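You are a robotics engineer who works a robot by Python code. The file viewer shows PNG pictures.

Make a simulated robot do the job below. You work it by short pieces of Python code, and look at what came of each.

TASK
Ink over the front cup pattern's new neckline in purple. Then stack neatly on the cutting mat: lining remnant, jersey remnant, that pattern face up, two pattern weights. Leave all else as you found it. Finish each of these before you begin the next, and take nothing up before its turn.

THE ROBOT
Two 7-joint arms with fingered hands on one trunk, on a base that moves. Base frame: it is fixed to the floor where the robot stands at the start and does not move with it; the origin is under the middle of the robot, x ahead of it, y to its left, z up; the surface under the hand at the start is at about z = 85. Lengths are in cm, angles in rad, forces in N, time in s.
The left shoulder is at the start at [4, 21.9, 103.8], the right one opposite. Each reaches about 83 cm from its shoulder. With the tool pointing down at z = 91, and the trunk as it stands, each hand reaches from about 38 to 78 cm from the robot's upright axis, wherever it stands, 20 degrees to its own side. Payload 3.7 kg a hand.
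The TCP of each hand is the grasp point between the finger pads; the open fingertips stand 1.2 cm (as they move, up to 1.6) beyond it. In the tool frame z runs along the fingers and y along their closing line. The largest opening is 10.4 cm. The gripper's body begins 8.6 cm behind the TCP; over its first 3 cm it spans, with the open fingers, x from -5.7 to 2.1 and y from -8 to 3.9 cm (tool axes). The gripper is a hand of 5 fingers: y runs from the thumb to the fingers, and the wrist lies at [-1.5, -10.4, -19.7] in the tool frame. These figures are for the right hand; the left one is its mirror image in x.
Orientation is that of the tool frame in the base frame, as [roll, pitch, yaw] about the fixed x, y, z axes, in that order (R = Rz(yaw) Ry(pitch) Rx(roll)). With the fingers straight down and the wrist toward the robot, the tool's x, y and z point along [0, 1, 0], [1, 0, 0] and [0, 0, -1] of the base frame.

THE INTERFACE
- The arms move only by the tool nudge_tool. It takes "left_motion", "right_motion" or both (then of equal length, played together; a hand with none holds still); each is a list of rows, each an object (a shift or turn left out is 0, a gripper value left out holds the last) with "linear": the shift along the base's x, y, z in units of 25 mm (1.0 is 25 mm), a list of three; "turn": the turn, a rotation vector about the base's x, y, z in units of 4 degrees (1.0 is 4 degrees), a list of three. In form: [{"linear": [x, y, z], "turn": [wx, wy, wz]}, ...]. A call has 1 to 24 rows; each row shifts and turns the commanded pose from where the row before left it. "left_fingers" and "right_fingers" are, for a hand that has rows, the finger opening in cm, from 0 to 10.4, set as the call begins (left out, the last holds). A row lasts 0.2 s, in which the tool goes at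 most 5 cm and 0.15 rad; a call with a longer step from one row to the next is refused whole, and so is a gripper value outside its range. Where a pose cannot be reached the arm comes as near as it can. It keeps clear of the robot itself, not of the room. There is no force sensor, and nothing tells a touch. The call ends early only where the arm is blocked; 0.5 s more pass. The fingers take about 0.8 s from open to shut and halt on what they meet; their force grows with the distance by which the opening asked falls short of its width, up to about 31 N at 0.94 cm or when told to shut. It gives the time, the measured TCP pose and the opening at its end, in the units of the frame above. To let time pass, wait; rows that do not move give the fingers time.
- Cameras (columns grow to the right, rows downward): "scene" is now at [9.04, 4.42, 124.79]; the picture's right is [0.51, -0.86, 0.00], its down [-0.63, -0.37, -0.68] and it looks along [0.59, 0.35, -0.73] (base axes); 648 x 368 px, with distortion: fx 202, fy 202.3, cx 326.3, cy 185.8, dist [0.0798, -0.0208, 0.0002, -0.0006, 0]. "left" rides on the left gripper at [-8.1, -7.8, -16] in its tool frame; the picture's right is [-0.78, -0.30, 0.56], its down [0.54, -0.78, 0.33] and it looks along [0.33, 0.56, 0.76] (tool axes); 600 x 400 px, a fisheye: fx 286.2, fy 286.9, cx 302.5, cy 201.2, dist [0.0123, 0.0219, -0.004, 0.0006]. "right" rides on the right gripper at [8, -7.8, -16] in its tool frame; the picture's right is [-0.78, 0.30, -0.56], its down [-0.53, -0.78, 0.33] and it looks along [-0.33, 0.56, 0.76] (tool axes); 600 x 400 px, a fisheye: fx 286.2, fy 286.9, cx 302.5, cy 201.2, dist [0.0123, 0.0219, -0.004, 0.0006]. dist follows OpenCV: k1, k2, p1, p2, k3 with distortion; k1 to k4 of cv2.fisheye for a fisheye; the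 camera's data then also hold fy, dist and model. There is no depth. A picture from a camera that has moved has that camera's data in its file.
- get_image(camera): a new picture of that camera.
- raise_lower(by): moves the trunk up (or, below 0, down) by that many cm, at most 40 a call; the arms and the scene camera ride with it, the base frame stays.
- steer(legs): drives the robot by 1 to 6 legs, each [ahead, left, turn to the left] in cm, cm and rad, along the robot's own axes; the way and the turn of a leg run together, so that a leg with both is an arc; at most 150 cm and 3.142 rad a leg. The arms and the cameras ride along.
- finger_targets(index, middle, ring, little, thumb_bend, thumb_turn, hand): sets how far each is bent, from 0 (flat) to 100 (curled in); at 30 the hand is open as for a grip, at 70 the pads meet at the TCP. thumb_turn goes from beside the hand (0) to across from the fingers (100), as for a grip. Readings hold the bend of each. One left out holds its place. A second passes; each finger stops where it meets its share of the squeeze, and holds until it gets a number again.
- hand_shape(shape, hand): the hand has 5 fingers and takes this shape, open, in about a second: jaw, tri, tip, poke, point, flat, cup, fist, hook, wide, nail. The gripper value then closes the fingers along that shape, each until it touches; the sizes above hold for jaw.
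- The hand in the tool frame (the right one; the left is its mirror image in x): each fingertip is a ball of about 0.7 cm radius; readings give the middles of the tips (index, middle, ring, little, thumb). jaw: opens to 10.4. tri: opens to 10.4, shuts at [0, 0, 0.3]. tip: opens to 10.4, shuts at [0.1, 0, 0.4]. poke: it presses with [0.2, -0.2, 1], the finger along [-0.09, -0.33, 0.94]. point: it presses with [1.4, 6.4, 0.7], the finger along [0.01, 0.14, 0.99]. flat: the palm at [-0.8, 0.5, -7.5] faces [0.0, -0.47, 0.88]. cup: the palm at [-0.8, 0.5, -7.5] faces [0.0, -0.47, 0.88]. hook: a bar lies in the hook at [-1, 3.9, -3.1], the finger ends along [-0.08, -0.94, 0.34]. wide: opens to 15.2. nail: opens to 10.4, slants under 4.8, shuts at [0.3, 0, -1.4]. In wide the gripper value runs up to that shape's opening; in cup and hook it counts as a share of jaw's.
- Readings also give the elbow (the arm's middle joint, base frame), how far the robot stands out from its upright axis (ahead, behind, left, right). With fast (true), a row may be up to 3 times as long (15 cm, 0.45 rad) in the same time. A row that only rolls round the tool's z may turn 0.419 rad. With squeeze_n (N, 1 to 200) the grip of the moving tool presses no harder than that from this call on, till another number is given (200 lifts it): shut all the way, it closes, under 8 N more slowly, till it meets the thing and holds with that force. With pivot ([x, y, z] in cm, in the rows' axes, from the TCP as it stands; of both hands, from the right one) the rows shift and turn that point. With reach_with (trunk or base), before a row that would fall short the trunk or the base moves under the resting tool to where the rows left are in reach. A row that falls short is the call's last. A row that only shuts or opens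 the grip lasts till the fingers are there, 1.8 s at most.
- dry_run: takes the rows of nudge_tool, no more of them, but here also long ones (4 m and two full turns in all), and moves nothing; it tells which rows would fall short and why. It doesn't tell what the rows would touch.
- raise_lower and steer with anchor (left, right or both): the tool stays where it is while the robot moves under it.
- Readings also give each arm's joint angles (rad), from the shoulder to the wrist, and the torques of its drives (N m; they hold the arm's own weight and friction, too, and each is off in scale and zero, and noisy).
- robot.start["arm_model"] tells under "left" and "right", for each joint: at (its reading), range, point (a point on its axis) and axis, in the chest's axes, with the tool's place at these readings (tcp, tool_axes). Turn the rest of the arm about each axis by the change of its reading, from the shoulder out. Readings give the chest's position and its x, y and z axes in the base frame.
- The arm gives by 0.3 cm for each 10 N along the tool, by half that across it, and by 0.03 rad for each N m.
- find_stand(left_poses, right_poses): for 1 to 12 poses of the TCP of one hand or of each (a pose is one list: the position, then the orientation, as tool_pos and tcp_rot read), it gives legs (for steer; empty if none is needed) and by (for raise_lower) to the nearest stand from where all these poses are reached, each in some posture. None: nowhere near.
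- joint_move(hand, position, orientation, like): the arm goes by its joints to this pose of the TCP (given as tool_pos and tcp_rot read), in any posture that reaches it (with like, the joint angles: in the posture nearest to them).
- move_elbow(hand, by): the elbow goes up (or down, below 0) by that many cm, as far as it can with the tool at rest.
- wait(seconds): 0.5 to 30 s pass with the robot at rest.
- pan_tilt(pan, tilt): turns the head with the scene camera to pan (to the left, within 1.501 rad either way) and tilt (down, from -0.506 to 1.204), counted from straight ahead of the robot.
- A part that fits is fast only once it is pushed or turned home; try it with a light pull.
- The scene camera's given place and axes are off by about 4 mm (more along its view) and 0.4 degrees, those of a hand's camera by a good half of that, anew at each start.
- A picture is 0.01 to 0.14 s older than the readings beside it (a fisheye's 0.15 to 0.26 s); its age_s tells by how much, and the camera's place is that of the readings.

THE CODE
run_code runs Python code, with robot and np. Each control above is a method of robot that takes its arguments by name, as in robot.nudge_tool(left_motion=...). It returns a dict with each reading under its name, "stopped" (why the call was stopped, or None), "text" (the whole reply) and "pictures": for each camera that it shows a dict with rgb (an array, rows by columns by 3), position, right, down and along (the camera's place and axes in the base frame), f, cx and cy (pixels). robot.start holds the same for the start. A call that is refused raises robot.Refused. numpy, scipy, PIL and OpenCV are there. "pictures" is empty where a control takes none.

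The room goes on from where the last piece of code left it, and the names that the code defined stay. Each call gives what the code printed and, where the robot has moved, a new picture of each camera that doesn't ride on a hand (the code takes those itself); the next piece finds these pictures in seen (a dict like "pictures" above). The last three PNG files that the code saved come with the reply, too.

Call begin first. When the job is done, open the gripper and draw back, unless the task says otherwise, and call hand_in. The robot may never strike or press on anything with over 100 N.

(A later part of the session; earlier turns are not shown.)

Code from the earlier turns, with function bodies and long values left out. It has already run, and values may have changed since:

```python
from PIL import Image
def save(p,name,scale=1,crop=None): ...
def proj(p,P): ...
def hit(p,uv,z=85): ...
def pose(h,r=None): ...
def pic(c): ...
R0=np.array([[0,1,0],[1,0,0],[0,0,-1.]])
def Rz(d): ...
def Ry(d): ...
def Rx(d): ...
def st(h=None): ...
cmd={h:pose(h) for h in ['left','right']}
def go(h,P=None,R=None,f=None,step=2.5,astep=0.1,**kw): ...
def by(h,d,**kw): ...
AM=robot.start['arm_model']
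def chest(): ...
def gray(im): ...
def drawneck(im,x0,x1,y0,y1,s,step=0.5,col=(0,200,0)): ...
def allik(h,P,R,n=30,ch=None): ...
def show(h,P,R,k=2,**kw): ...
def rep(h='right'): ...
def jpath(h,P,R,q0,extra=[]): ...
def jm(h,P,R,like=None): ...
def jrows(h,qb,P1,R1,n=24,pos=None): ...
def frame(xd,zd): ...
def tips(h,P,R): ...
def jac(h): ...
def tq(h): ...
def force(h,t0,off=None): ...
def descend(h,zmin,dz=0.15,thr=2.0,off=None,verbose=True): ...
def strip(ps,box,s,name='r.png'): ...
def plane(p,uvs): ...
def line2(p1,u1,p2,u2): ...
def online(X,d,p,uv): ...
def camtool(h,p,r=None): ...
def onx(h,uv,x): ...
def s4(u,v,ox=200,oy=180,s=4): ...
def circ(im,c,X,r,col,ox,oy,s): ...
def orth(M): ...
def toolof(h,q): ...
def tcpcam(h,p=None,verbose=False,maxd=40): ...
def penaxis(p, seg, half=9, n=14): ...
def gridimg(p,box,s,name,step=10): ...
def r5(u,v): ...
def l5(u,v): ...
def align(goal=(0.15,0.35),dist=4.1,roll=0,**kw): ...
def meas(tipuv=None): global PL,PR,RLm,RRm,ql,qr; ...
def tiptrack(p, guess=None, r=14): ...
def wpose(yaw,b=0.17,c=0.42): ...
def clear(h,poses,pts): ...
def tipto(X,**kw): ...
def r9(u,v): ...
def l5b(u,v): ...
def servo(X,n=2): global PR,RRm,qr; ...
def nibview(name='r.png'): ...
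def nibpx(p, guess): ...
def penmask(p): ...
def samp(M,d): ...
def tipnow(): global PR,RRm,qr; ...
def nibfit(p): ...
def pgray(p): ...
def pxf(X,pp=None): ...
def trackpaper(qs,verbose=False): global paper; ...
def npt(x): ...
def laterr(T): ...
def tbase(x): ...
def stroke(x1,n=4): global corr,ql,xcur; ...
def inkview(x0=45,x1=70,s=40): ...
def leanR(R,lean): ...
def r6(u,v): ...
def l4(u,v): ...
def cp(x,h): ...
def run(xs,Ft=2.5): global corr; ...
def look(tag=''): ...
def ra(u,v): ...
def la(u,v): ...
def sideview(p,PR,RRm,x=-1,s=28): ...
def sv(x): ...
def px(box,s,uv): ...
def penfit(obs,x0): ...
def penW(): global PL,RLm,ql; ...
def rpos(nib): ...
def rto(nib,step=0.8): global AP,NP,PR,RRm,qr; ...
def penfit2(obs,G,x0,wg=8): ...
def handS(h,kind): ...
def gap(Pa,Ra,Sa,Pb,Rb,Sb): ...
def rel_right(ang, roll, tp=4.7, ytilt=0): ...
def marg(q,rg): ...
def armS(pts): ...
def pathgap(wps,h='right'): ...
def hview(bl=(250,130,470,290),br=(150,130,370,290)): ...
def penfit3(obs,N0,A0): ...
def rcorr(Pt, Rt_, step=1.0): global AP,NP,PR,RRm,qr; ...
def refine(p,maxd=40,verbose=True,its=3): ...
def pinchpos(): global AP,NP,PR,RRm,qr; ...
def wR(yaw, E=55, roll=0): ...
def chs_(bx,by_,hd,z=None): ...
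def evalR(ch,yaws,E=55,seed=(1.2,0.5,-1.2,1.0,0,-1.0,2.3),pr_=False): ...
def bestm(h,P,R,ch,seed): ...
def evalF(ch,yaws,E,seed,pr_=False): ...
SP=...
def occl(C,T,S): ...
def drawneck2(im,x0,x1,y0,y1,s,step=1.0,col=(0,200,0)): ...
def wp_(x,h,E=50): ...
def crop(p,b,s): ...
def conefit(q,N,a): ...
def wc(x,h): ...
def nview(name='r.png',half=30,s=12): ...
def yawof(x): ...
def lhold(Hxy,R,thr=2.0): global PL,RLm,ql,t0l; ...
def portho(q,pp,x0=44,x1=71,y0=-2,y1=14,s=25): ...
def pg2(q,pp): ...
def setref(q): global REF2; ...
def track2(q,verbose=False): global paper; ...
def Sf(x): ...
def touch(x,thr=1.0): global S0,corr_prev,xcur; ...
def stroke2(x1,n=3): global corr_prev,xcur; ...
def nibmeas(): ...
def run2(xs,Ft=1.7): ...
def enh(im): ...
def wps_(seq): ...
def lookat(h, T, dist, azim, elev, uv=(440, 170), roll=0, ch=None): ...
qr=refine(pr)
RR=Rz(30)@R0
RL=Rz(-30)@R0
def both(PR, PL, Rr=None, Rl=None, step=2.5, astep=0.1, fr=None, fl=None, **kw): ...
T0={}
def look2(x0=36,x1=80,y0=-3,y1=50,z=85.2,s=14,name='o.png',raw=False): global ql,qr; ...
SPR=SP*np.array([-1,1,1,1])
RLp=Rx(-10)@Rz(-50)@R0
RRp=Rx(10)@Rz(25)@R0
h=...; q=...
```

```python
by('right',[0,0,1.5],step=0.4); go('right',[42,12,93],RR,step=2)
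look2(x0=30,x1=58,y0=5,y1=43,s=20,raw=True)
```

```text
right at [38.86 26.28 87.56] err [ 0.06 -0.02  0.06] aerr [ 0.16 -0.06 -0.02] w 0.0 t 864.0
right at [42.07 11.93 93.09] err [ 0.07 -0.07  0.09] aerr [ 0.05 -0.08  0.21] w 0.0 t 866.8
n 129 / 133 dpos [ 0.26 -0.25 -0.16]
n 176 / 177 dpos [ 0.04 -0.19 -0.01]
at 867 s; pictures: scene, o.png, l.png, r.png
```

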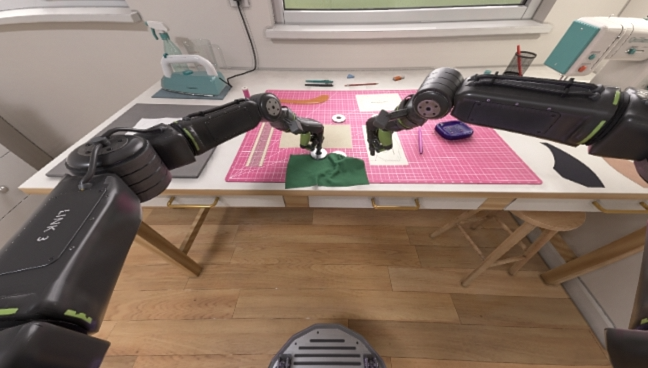

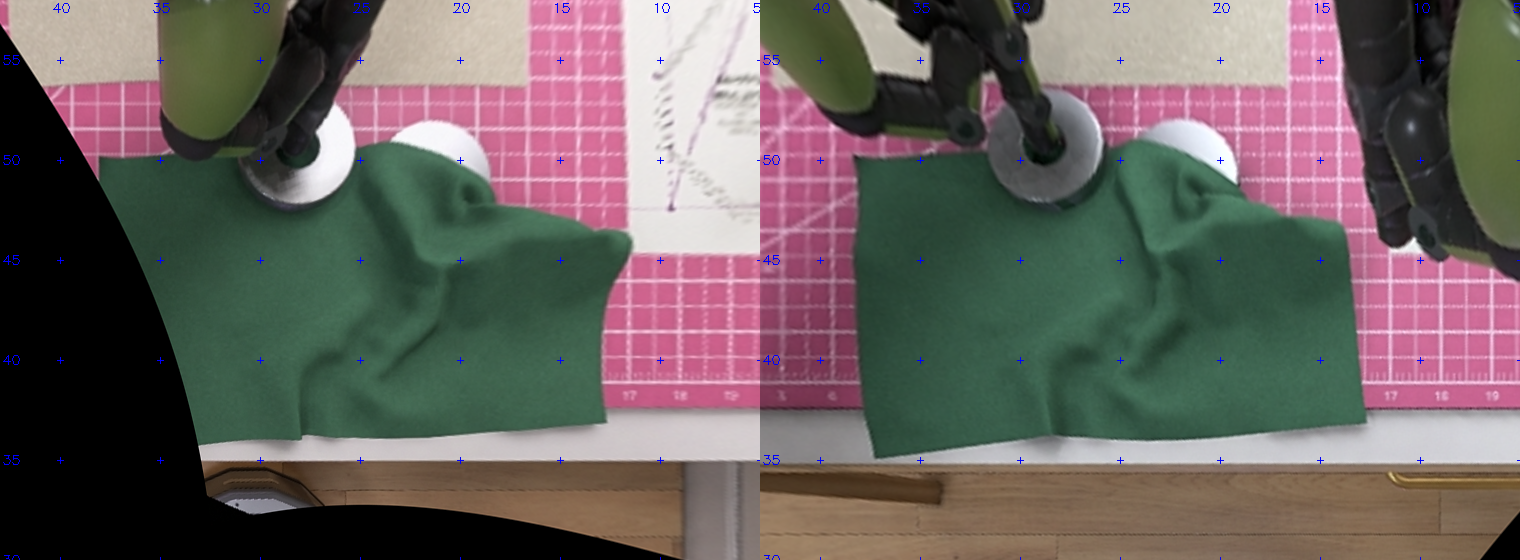

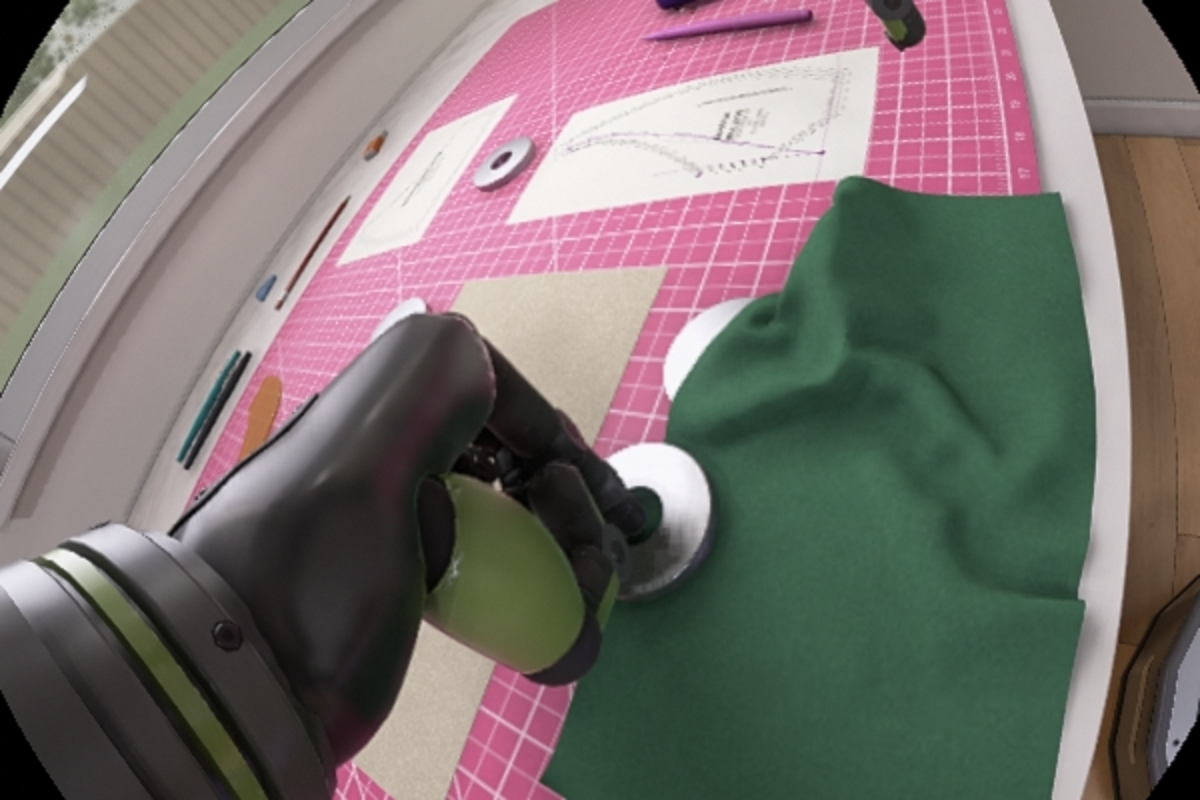

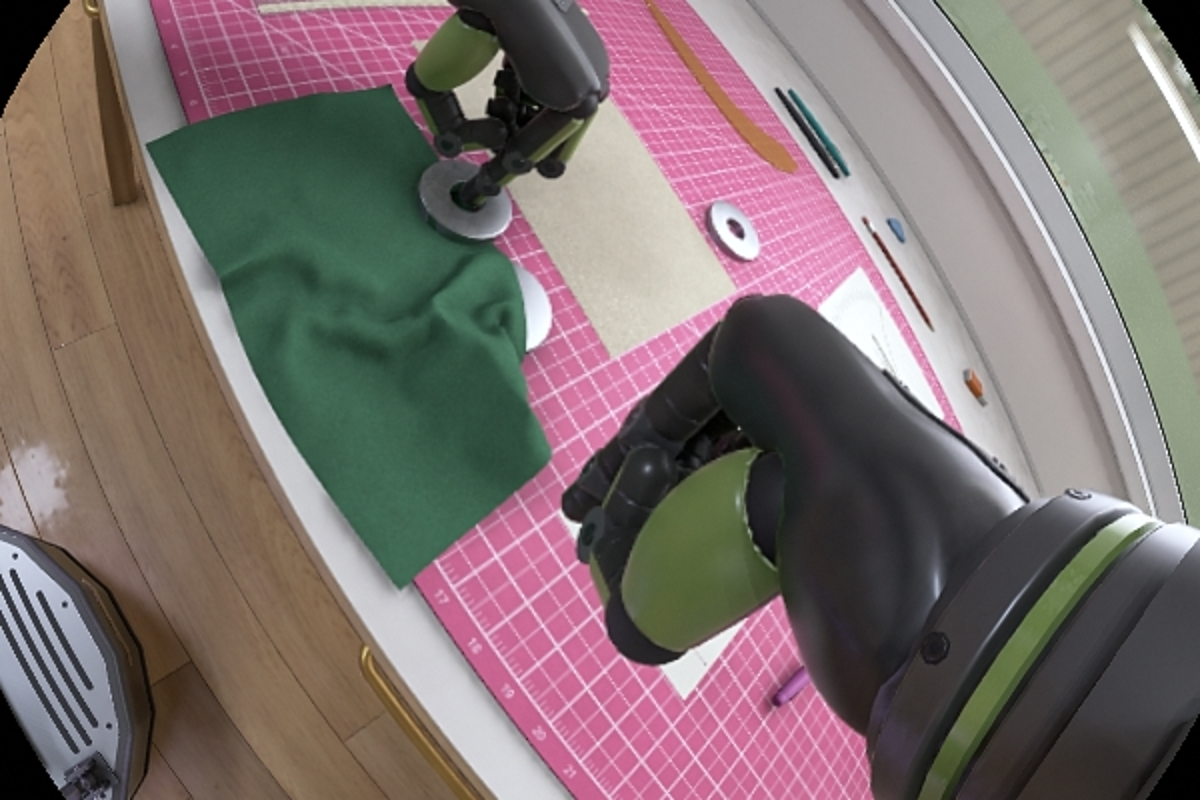

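```python
print(gap(*pose('left'),SP,np.array([42.4,28.2,86.3]),RRp,SPR))
go('right',[42.0,22,89.5],RRp,step=2); go('right',[42.4,28.2,87.2],step=1.2)
h='right'; by(h,[0,0,-0.3],verbose=False); T0[h]=tq(h); print(descend(h,85.8,dz=0.15,thr=3.5))
go('right',cmd['right'][0]+[-4.2,0,-0.05],step=0.35); print(force('left',T0['left']),force('right',T0['right']))
for h in ('right','left'):
    save(pic(h),h[0]+'.png',2)
```

```text
(np.float64(2.569977489199241), (np.int64(14), np.int64(3)))
right at [42.12 22.05 89.47] err [ 0.12  0.05 -0.03] aerr [ 0.1  -0.22 -0.15] w 0.0 t 868.9
right at [42.6  28.28 87.16] err [ 0.2   0.08 -0.04] aerr [-0.   -0.14 -0.02] w 0.0 t 870.6
cmd z 86.60 read 86.77 F [ 0.19  0.09 -0.08]
cmd z 86.45 read 86.49 F [ 0.19  0.18 -0.14]
cmd z 86.30 read 86.30 F [ 0.47  0.37 -0.28]
cmd z 86.15 read 86.25 F [1.27 0.83 0.22]
cmd z 86.00 read 86.31 F [2.33 0.64 3.31]
cmd z 85.85 read 86.29 F [-0.24 -0.98  6.22]
True
right at [38.58 28.39 86.23] err [0.38 0.19 0.43] aerr [ 0.22 -0.6   0.01] w 0.0 t 877.9
[ 0.63 -0.26 -0.73] [3.85 1.11 6.45]
at 878 s; pictures: scene, r.png, l.png
```

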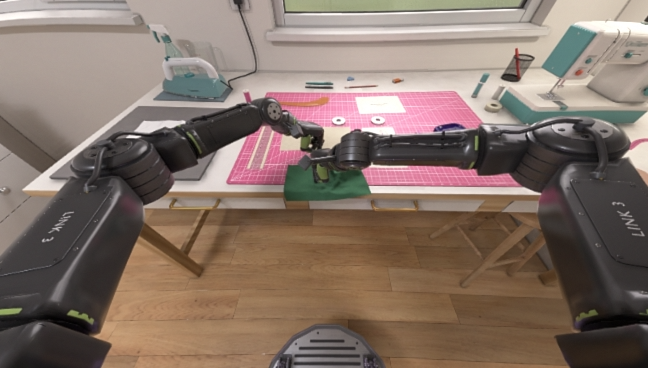

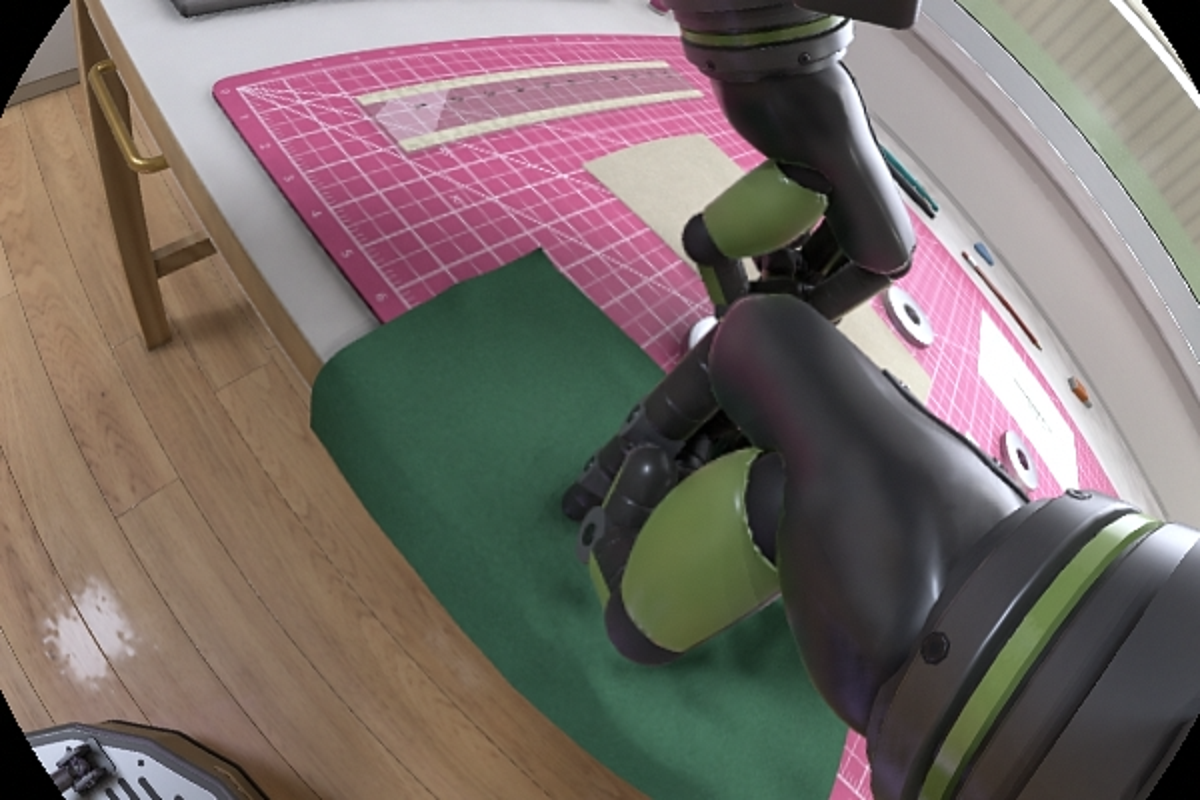

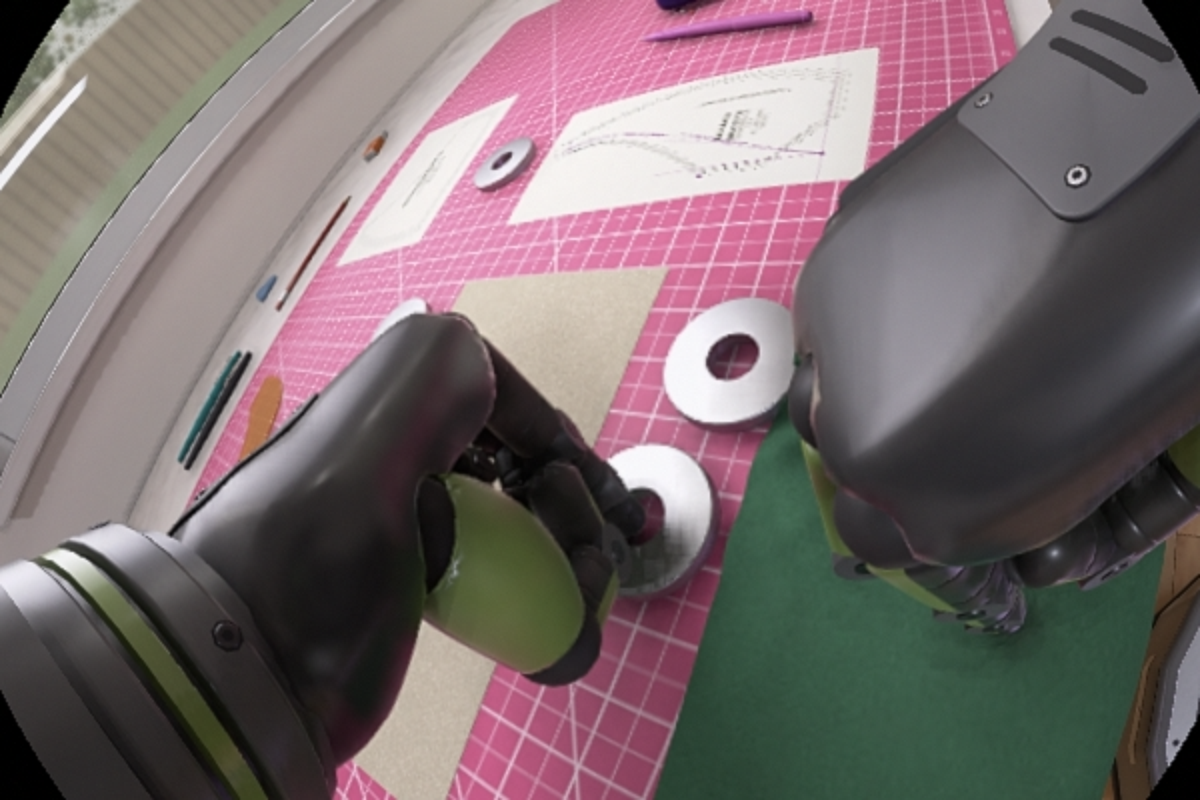

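```python
by('left',[0,0,2],step=0.5); go('left',[46,42,95],RL,step=2)
by('right',[0,0,1.5],step=0.4); go('right',[40,6,95],RR,step=2); go('left',[40,44,95])
look2(x0=27,x1=58,y0=5,y1=45,s=19,raw=True)
```

```text
left at [50.52 28.54 88.5 ] err [-0.08  0.04  0.  ] aerr [0.02 0.03 0.19] w 0.0 t 879.5
left at [46.06 41.97 94.92] err [ 0.06 -0.03 -0.08] aerr [-0.02 -0.16 -0.01] w 0.0 t 882.2
right at [38.24 28.32 87.3 ] err [0.04 0.12 0.  ] aerr [ 0.05 -0.24  0.08] w 0.0 t 883.3
right at [40.12  5.93 95.04] err [ 0.12 -0.07  0.04] aerr [0.17 0.06 0.21] w 0.0 t 886.3
left at [40.   44.08 95.01] err [0.   0.08 0.01] aerr [ 0.12 -0.37  0.05] w 0.0 t 887.2
n 99 / 102 dpos [ 0.29 -0.4  -0.24]
n 186 / 189 dpos [ 0.06 -0.2   0.13]
at 887 s; pictures: scene, o.png, l.png, r.png
```

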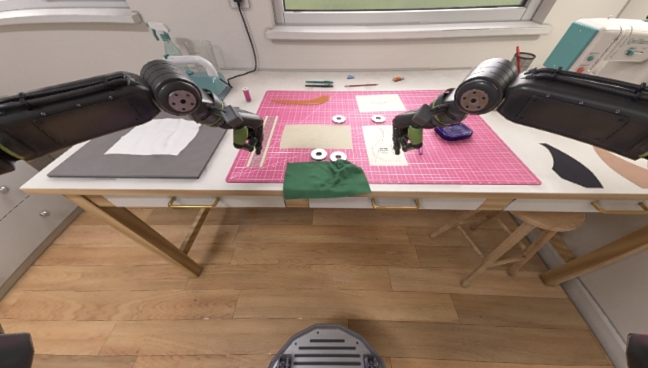

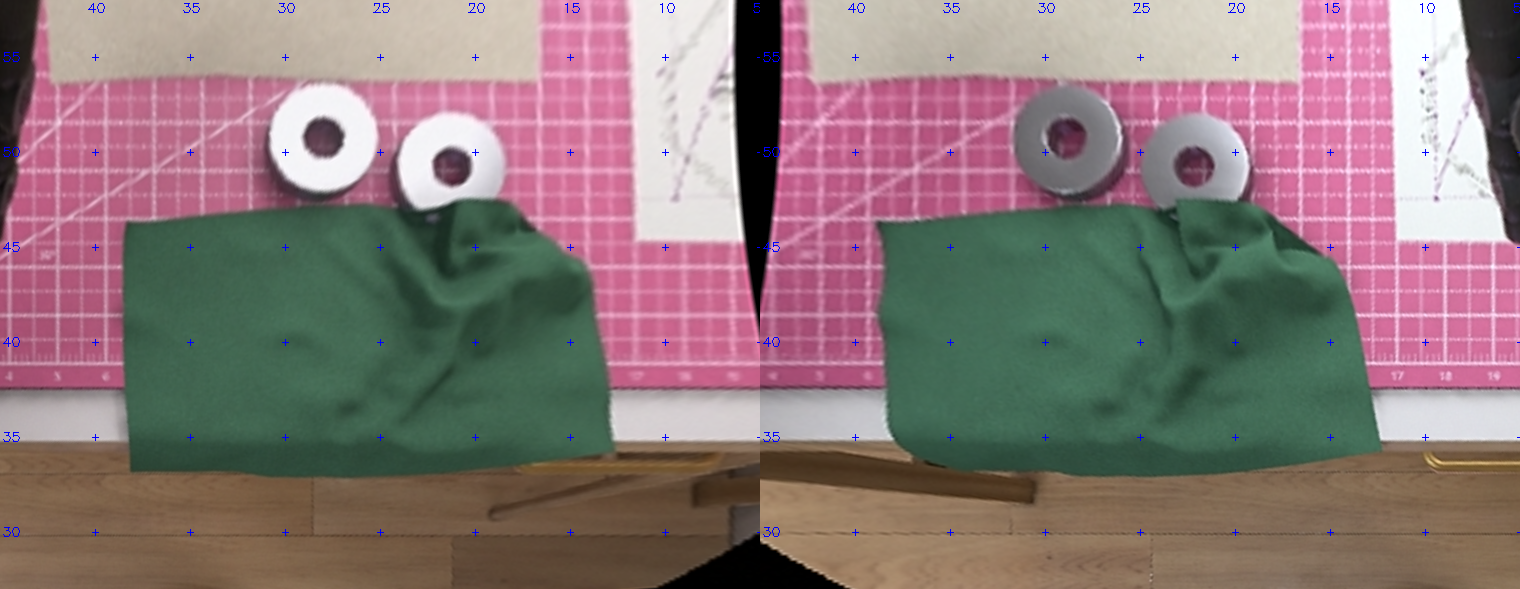

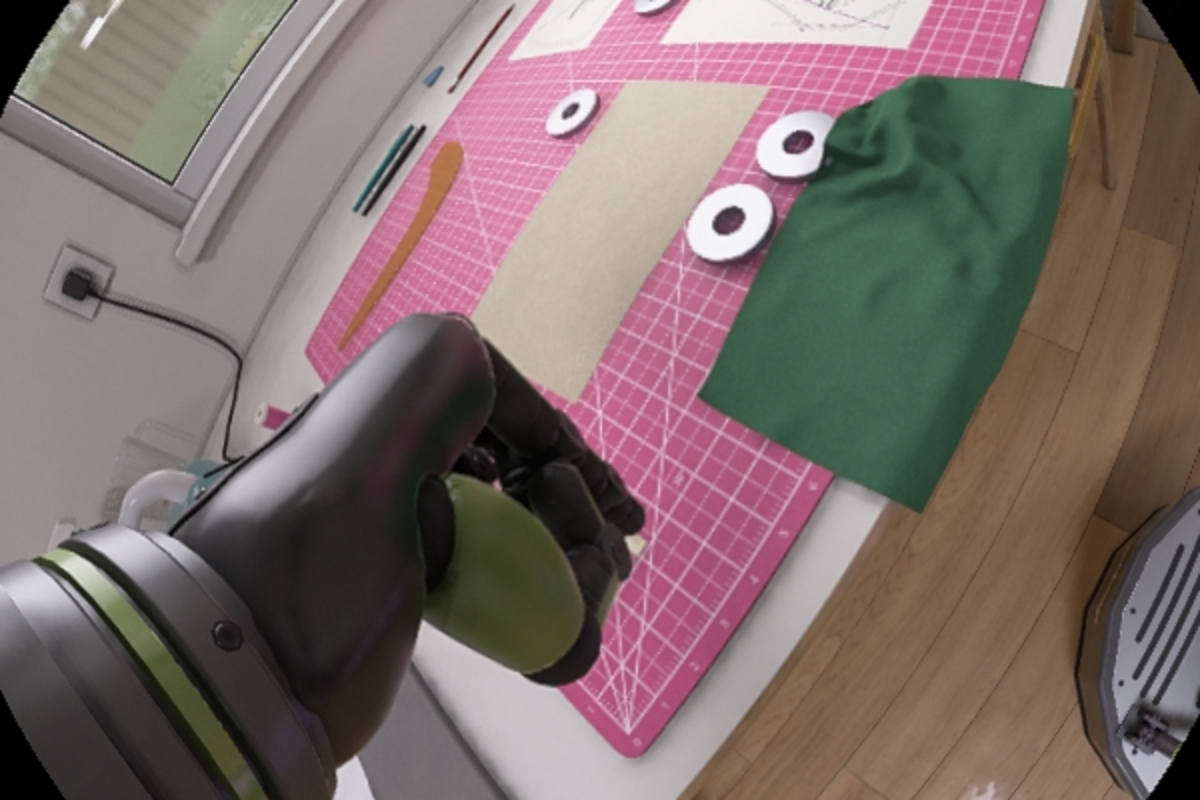

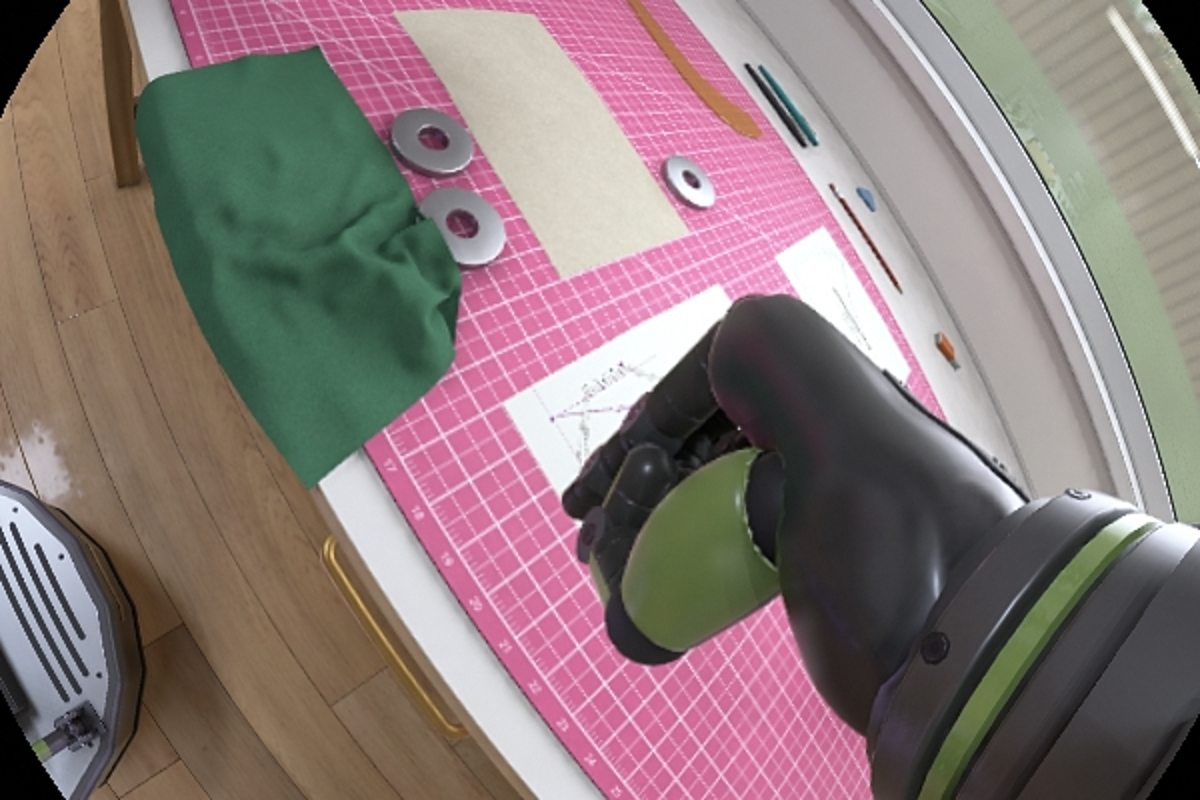

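```python
def lookat(h,target,campos,roll=0):
    # tool pose that puts the camera at campos, looking about at target; keeps fingers as near 'down' as possible
    sg=1 if h=='right' else -1
    cp=np.array([8*sg,-7.8,-16.]); return cp
def zoom(p,P,half=60,s=6):
    u,v=proj(p,np.array(P,float)); u=int(np.clip(u,half,p['rgb'].shape[1]-half)); v=int(np.clip(v,half,p['rgb'].shape[0]-half))
    a=p['rgb'][v-half:v+half,u-half:u+half].astype(float); a=255*(a/255)**0.7
    return np.array(Image.fromarray(a.astype(np.uint8)).resize((2*half*s,2*half*s),Image.BICUBIC))
ims=[]
for P,R in (([52,9,91],Rz(30)@R0),([54,10,91],Rz(75)@R0),([46,4,90],Rx(25)@Rz(50)@R0)):
    go('right',P,R,step=2.5,verbose=False); p=pic('right'); ims.append(zoom(p,[44.5,19,86.5],half=85,s=4))
go('right',[46,4,93],RR,verbose=False)
go('left',[50,32,91],Rz(-55)@R0,verbose=False); p=pic('left'); ims.append(zoom(p,[44.5,19,86.5],half=85,s=4))
Image.fromarray(np.vstack([np.hstack(ims[:2]),np.hstack(ims[2:])])).save('z.png')
```

```text
NOTE: ['right hand out of reach, approached as far as the arm can: row 8 (row 8: the arm is stretched; short by 0.4 cm and 0.087 rad)', "right joints allow a turn about the tool's z of: [0.0, 0.0]"]
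at 897 s; pictures: scene, z.png
```

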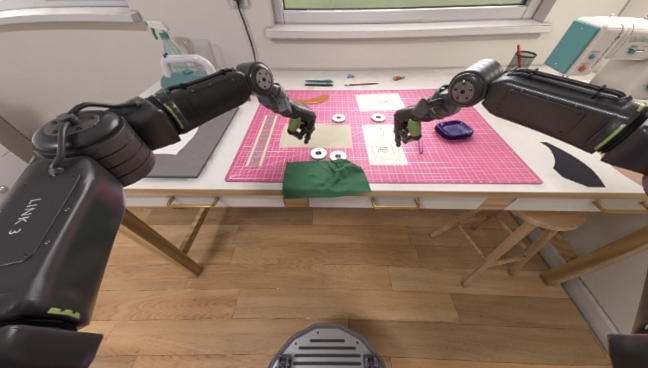

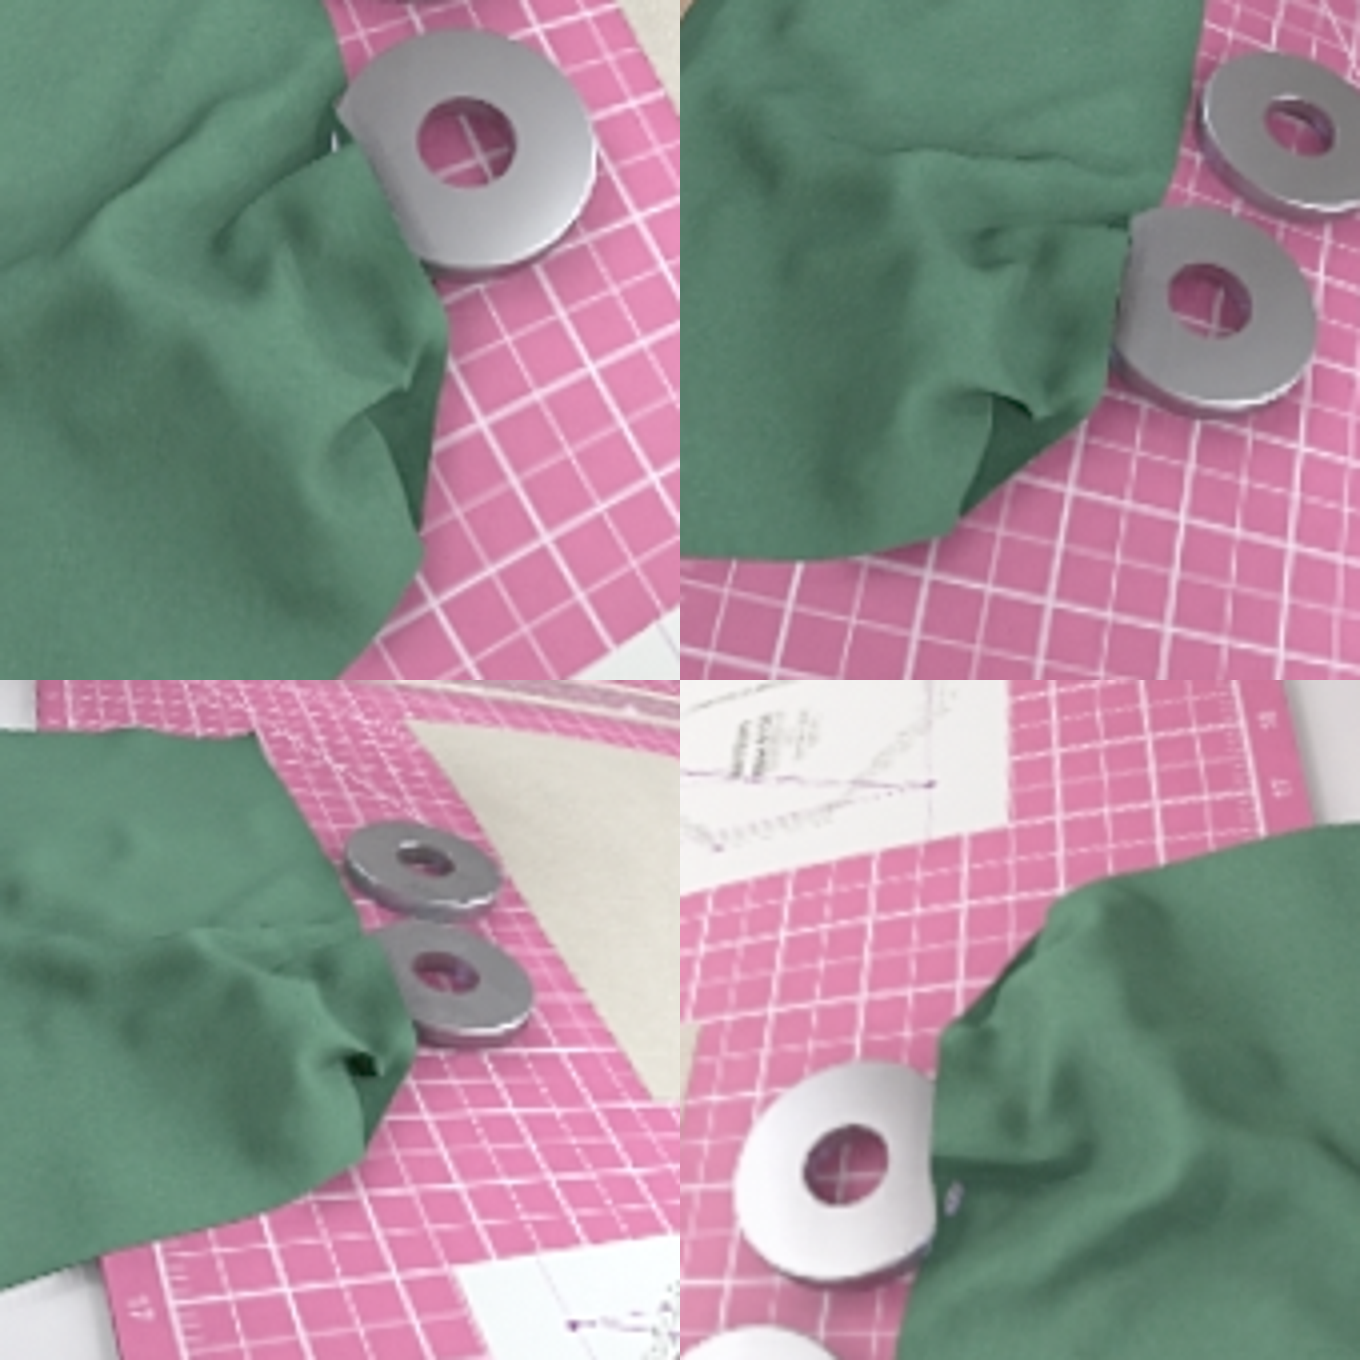

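```python
both([40.6,16,89],[40,35,89],RR,RL,step=2.5)
both([40.6,16,87.2],[40,35,87.0],step=1)
for h in ('left','right'):
    print(h); by(h,[0,0,-0.3],verbose=False); T0[h]=tq(h); print(descend(h,85.8,dz=0.15,thr=2.5))
by('right',[-2.5,-0.4,-0.05],step=0.35)
look2(x0=27,x1=58,y0=5,y1=45,s=19,raw=True)
```

```text
right at [40.45 15.87 88.97] err [-0.15 -0.13 -0.03] aerr [-0.26 -0.11  0.09] w 0.0 t 898.8
left at [39.84 34.96 88.92] err [-0.16 -0.04 -0.08] aerr [-0.29 -0.27 -0.07] w 0.0 t 898.8
right at [40.54 16.17 87.12] err [-0.06  0.17 -0.08] aerr [-0.2  -0.22  0.09] w 0.0 t 899.7
left at [39.81 35.21 87.14] err [-0.19  0.21  0.14] aerr [-0.29 -0.27 -0.07] w 0.0 t 899.7
left
cmd z 86.40 read 86.53 F [ 0.1   0.03 -0.13]
cmd z 86.25 read 86.48 F [ 0.34 -0.2   1.54]
cmd z 86.10 read 86.35 F [1.64 0.13 2.64]
True
right
cmd z 86.60 read 86.47 F [-1.02 -0.42  1.52]
cmd z 86.45 read 86.35 F [-1.26 -0.88  2.68]
True
right at [37.91 15.51 86.38] err [-0.19 -0.09 -0.02] aerr [-0.09 -0.42  0.04] w 0.0 t 907.1
n 66 / 67 dpos [ 0.14  0.03 -0.08]
n 64 / 66 dpos [ 0.13 -0.24 -0.03]
at 907 s; pictures: scene, o.png, l.png, r.png
```

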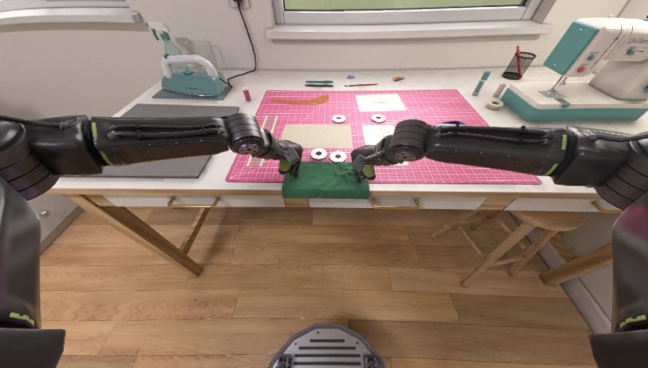

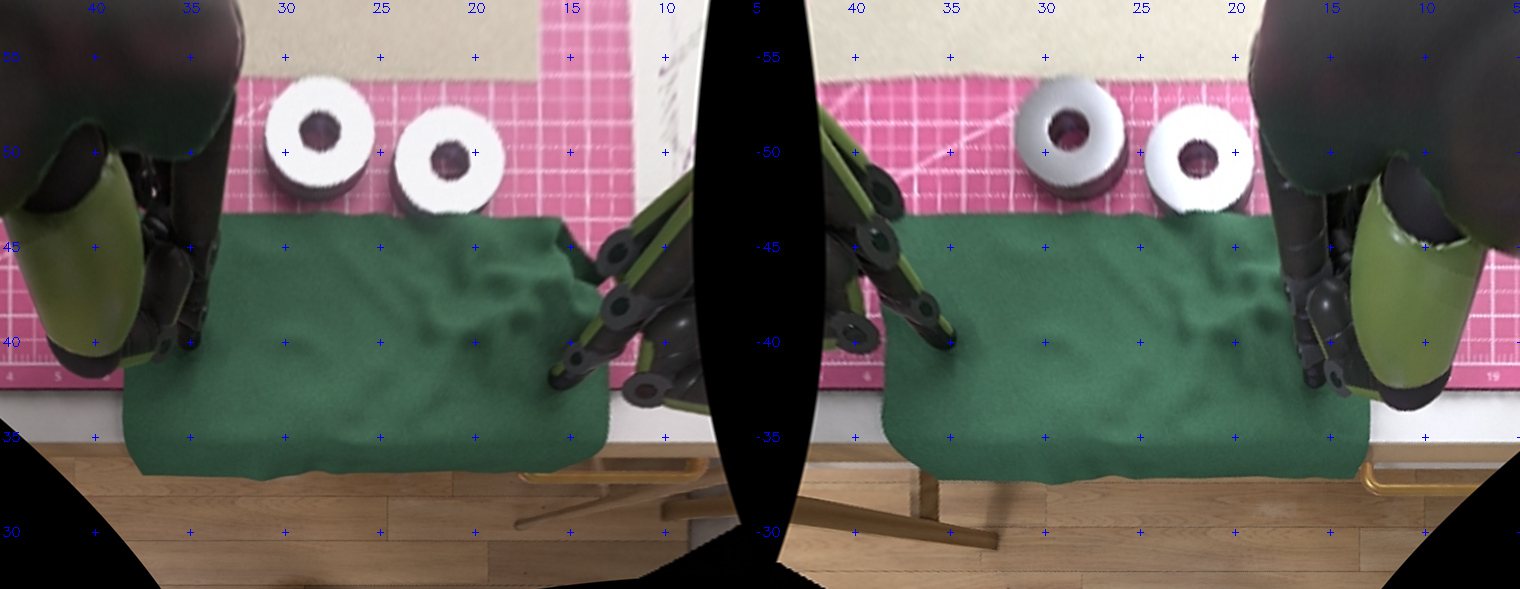

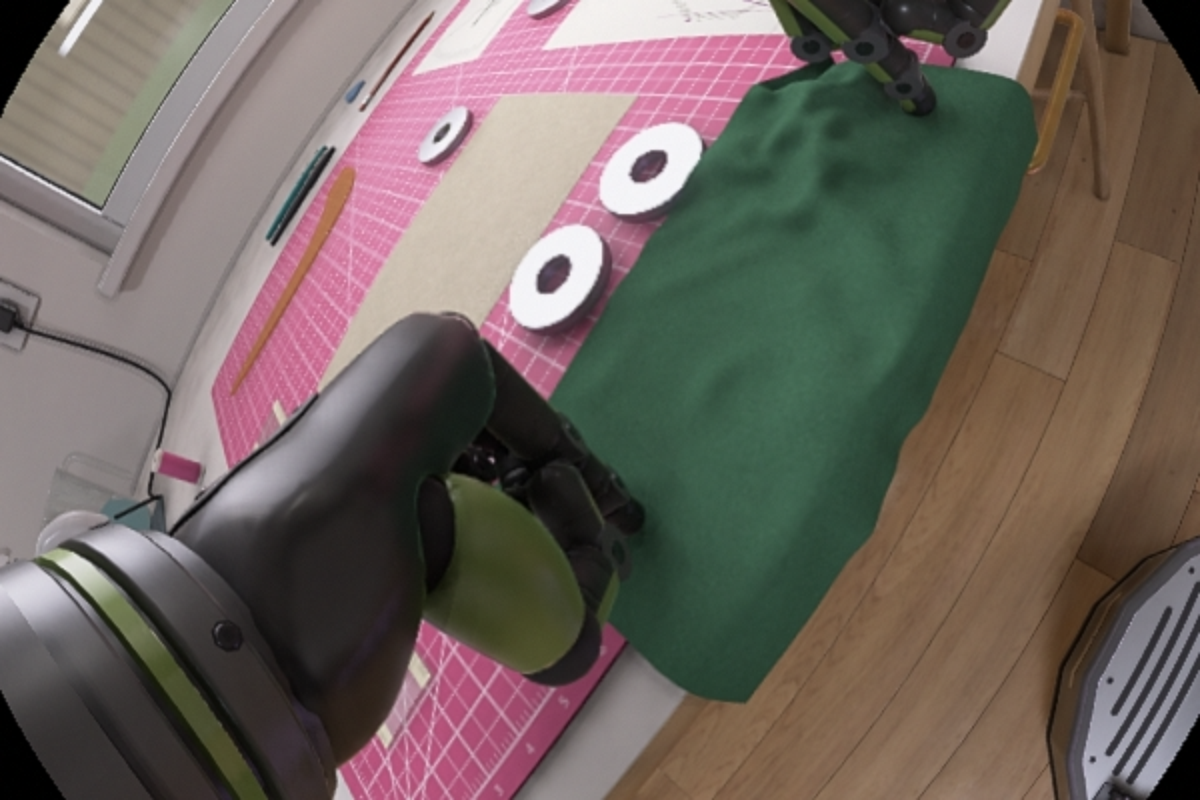

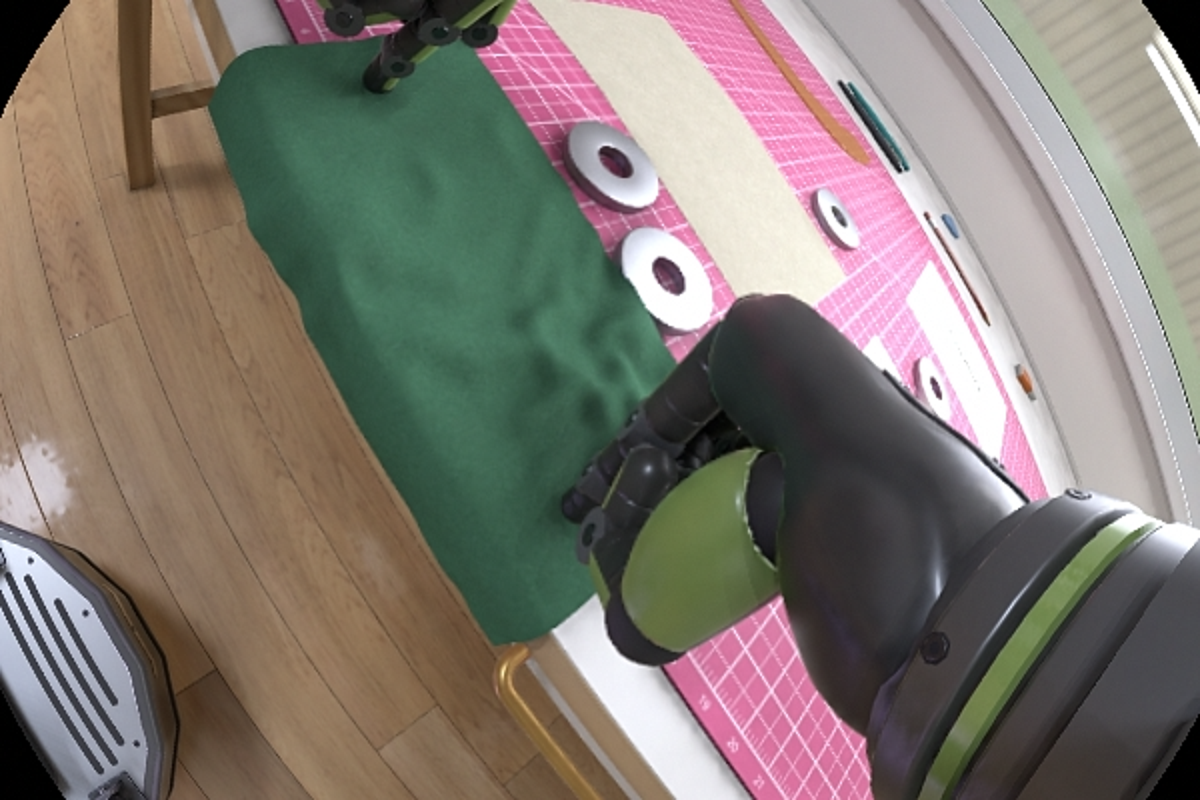

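```python
both(cmd['right'][0]+[0,0,1.4],cmd['left'][0]+[0,0,1.4],step=0.4)
both([40,4,95],[40,46,95],step=2.5)
look2(x0=27,x1=58,y0=5,y1=45,s=19,raw=False)
save(qr,'r.png',2)
ch0=chest()
for bx in (-14,-22,-30):
  for dz in (0,-8):
    ch=(np.array([bx,25.5,109.4+dz]),np.eye(3))
    for pit,yaw in ((60,10),(45,10),(45,25)):
        s=allik('right',np.array([33.3,15,85.]),Rz(yaw)@Ry(-pit)@R0,ch=ch)
        a=[x for x in s if x[1][5]<0][:1]; b=[x for x in s if x[1][5]>0][:1]
        print(bx,dz,pit,yaw,[('%.2f'%m,np.round(q,2).tolist()) for m,q,_ in a+b])
print(AM['right']['range'])
```

```text
right at [37.89 15.53 87.72] err [-0.21 -0.07 -0.08] aerr [-0.15 -0.32  0.04] w 0.0 t 908.6
left at [39.74 35.07 87.6 ] err [-0.26  0.07  0.1 ] aerr [-0.19 -0.33 -0.24] w 0.0 t 908.6
right at [39.87  4.05 94.84] err [-0.13  0.05 -0.16] aerr [-0.15 -0.32  0.04] w 0.0 t 911.0
left at [39.76 46.07 95.23] err [-0.24  0.07  0.23] aerr [-0.19 -0.33 -0.24] w 0.0 t 911.0
n 104 / 109 dpos [ 0.17 -0.08  0.01]
n 192 / 194 dpos [ 0.05 -0.12 -0.01]
-14 0 60 10 [('0.36', [0.81, 0.81, -1.65, 2.15, -0.99, -1.31, 1.82]), ('0.37', [0.65, 0.81, -1.46, 2.15, 2.12, 1.2, -1.39])]
-14 0 45 10 [('0.25', [1.06, 0.83, -1.75, 2.27, -0.53, -1.33, 1.72]), ('0.25', [0.81, 0.84, -1.46, 2.27, 2.59, 1.24, -1.58])]
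-14 0 45 25 [('0.28', [1.07, 1.0, -1.72, 2.23, -0.61, -0.88, 1.79]), ('0.28', [0.95, 1.0, -1.58, 2.23, 2.55, 0.84, -1.43])]
-14 -8 60 10 [('0.17', [1.03, 0.86, -1.66, 2.35, -0.75, -1.38, 1.69]), ('0.17', [0.75, 0.85, -1.36, 2.35, 2.37, 1.24, -1.59])]
-14 -8 45 10 [('0.10', [1.36, 0.85, -1.78, 2.42, -0.25, -1.42, 1.69])]
-14 -8 45 25 [('0.14', [0.99, 1.04, -1.34, 2.38, -0.21, -0.87, 1.44]), ('0.06', [1.53, 1.02, -1.95, 2.38, 2.8, 0.95, -1.34])]
-22 0 60 10 [('0.60', [0.94, 0.74, -1.62, 1.92, -0.88, -1.16, 1.92]), ('0.60', [0.82, 0.74, -1.48, 1.91, 2.23, 1.08, -1.28])]
-22 0 45 10 [('0.50', [1.17, 0.76, -1.73, 2.01, -0.42, -1.14, 1.78]), ('0.15', [1.05, 0.77, -1.59, 2.01, 2.71, 1.1, -1.45])]
-22 0 45 25 [('0.55', [1.16, 0.89, -1.68, 1.96, -0.54, -0.71, 1.84]), ('0.30', [1.35, 0.86, -1.93, 1.96, 2.56, 0.78, -1.12])]
-22 -8 60 10 [('0.42', [1.14, 0.8, -1.64, 2.09, -0.65, -1.2, 1.8]), ('0.40', [0.76, 0.75, -1.18, 2.09, 2.46, 1.01, -1.6])]
-22 -8 45 10 [('0.37', [1.43, 0.8, -1.77, 2.14, -0.17, -1.19, 1.72])]
-22 -8 45 25 [('0.42', [1.11, 0.94, -1.37, 2.09, -0.12, -0.7, 1.43]), ('0.09', [1.77, 0.85, -2.17, 2.09, 2.78, 0.81, -1.08])]
-30 0 60 10 [('0.89', [1.02, 0.63, -1.59, 1.62, -0.85, -0.98, 2.03]), ('0.70', [0.46, 0.41, -0.73, 1.62, 2.16, 0.51, -1.63])]
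-30 0 45 10 [('0.80', [1.23, 0.66, -1.7, 1.71, -0.36, -0.93, 1.82]), ('0.09', [1.2, 0.66, -1.65, 1.71, 2.78, 0.92, -1.35])]
-30 0 45 25 [('0.87', [0.59, 0.54, -0.71, 1.65, 0.2, -0.4, 0.57]), ('0.29', [1.29, 0.75, -1.76, 1.65, 2.57, 0.56, -1.12])]
-30 -8 60 10 [('0.72', [1.2, 0.7, -1.61, 1.79, -0.61, -1.01, 1.89]), ('0.37', [0.78, 0.61, -1.04, 1.79, 2.5, 0.78, -1.64])]
-30 -8 45 10 [('0.68', [1.46, 0.7, -1.75, 1.83, -0.13, -0.97, 1.74])]
-30 -8 45 25 [('0.75', [0.77, 0.62, -0.77, 1.77, 0.31, -0.57, 0.63]), ('0.14', [0.65, 0.49, -0.56, 1.77, -2.72, 0.64, -2.8])]
[[-1.15192, 2.96706], [-0.40143, 2.56563], [-2.56563, 2.56563], [0.03491, 2.51327], [-2.86234, 2.86234], [-2.00713, 2.00713], [-3.00197, 3.00197]]
at 911 s; pictures: scene, o.png, r.png
```

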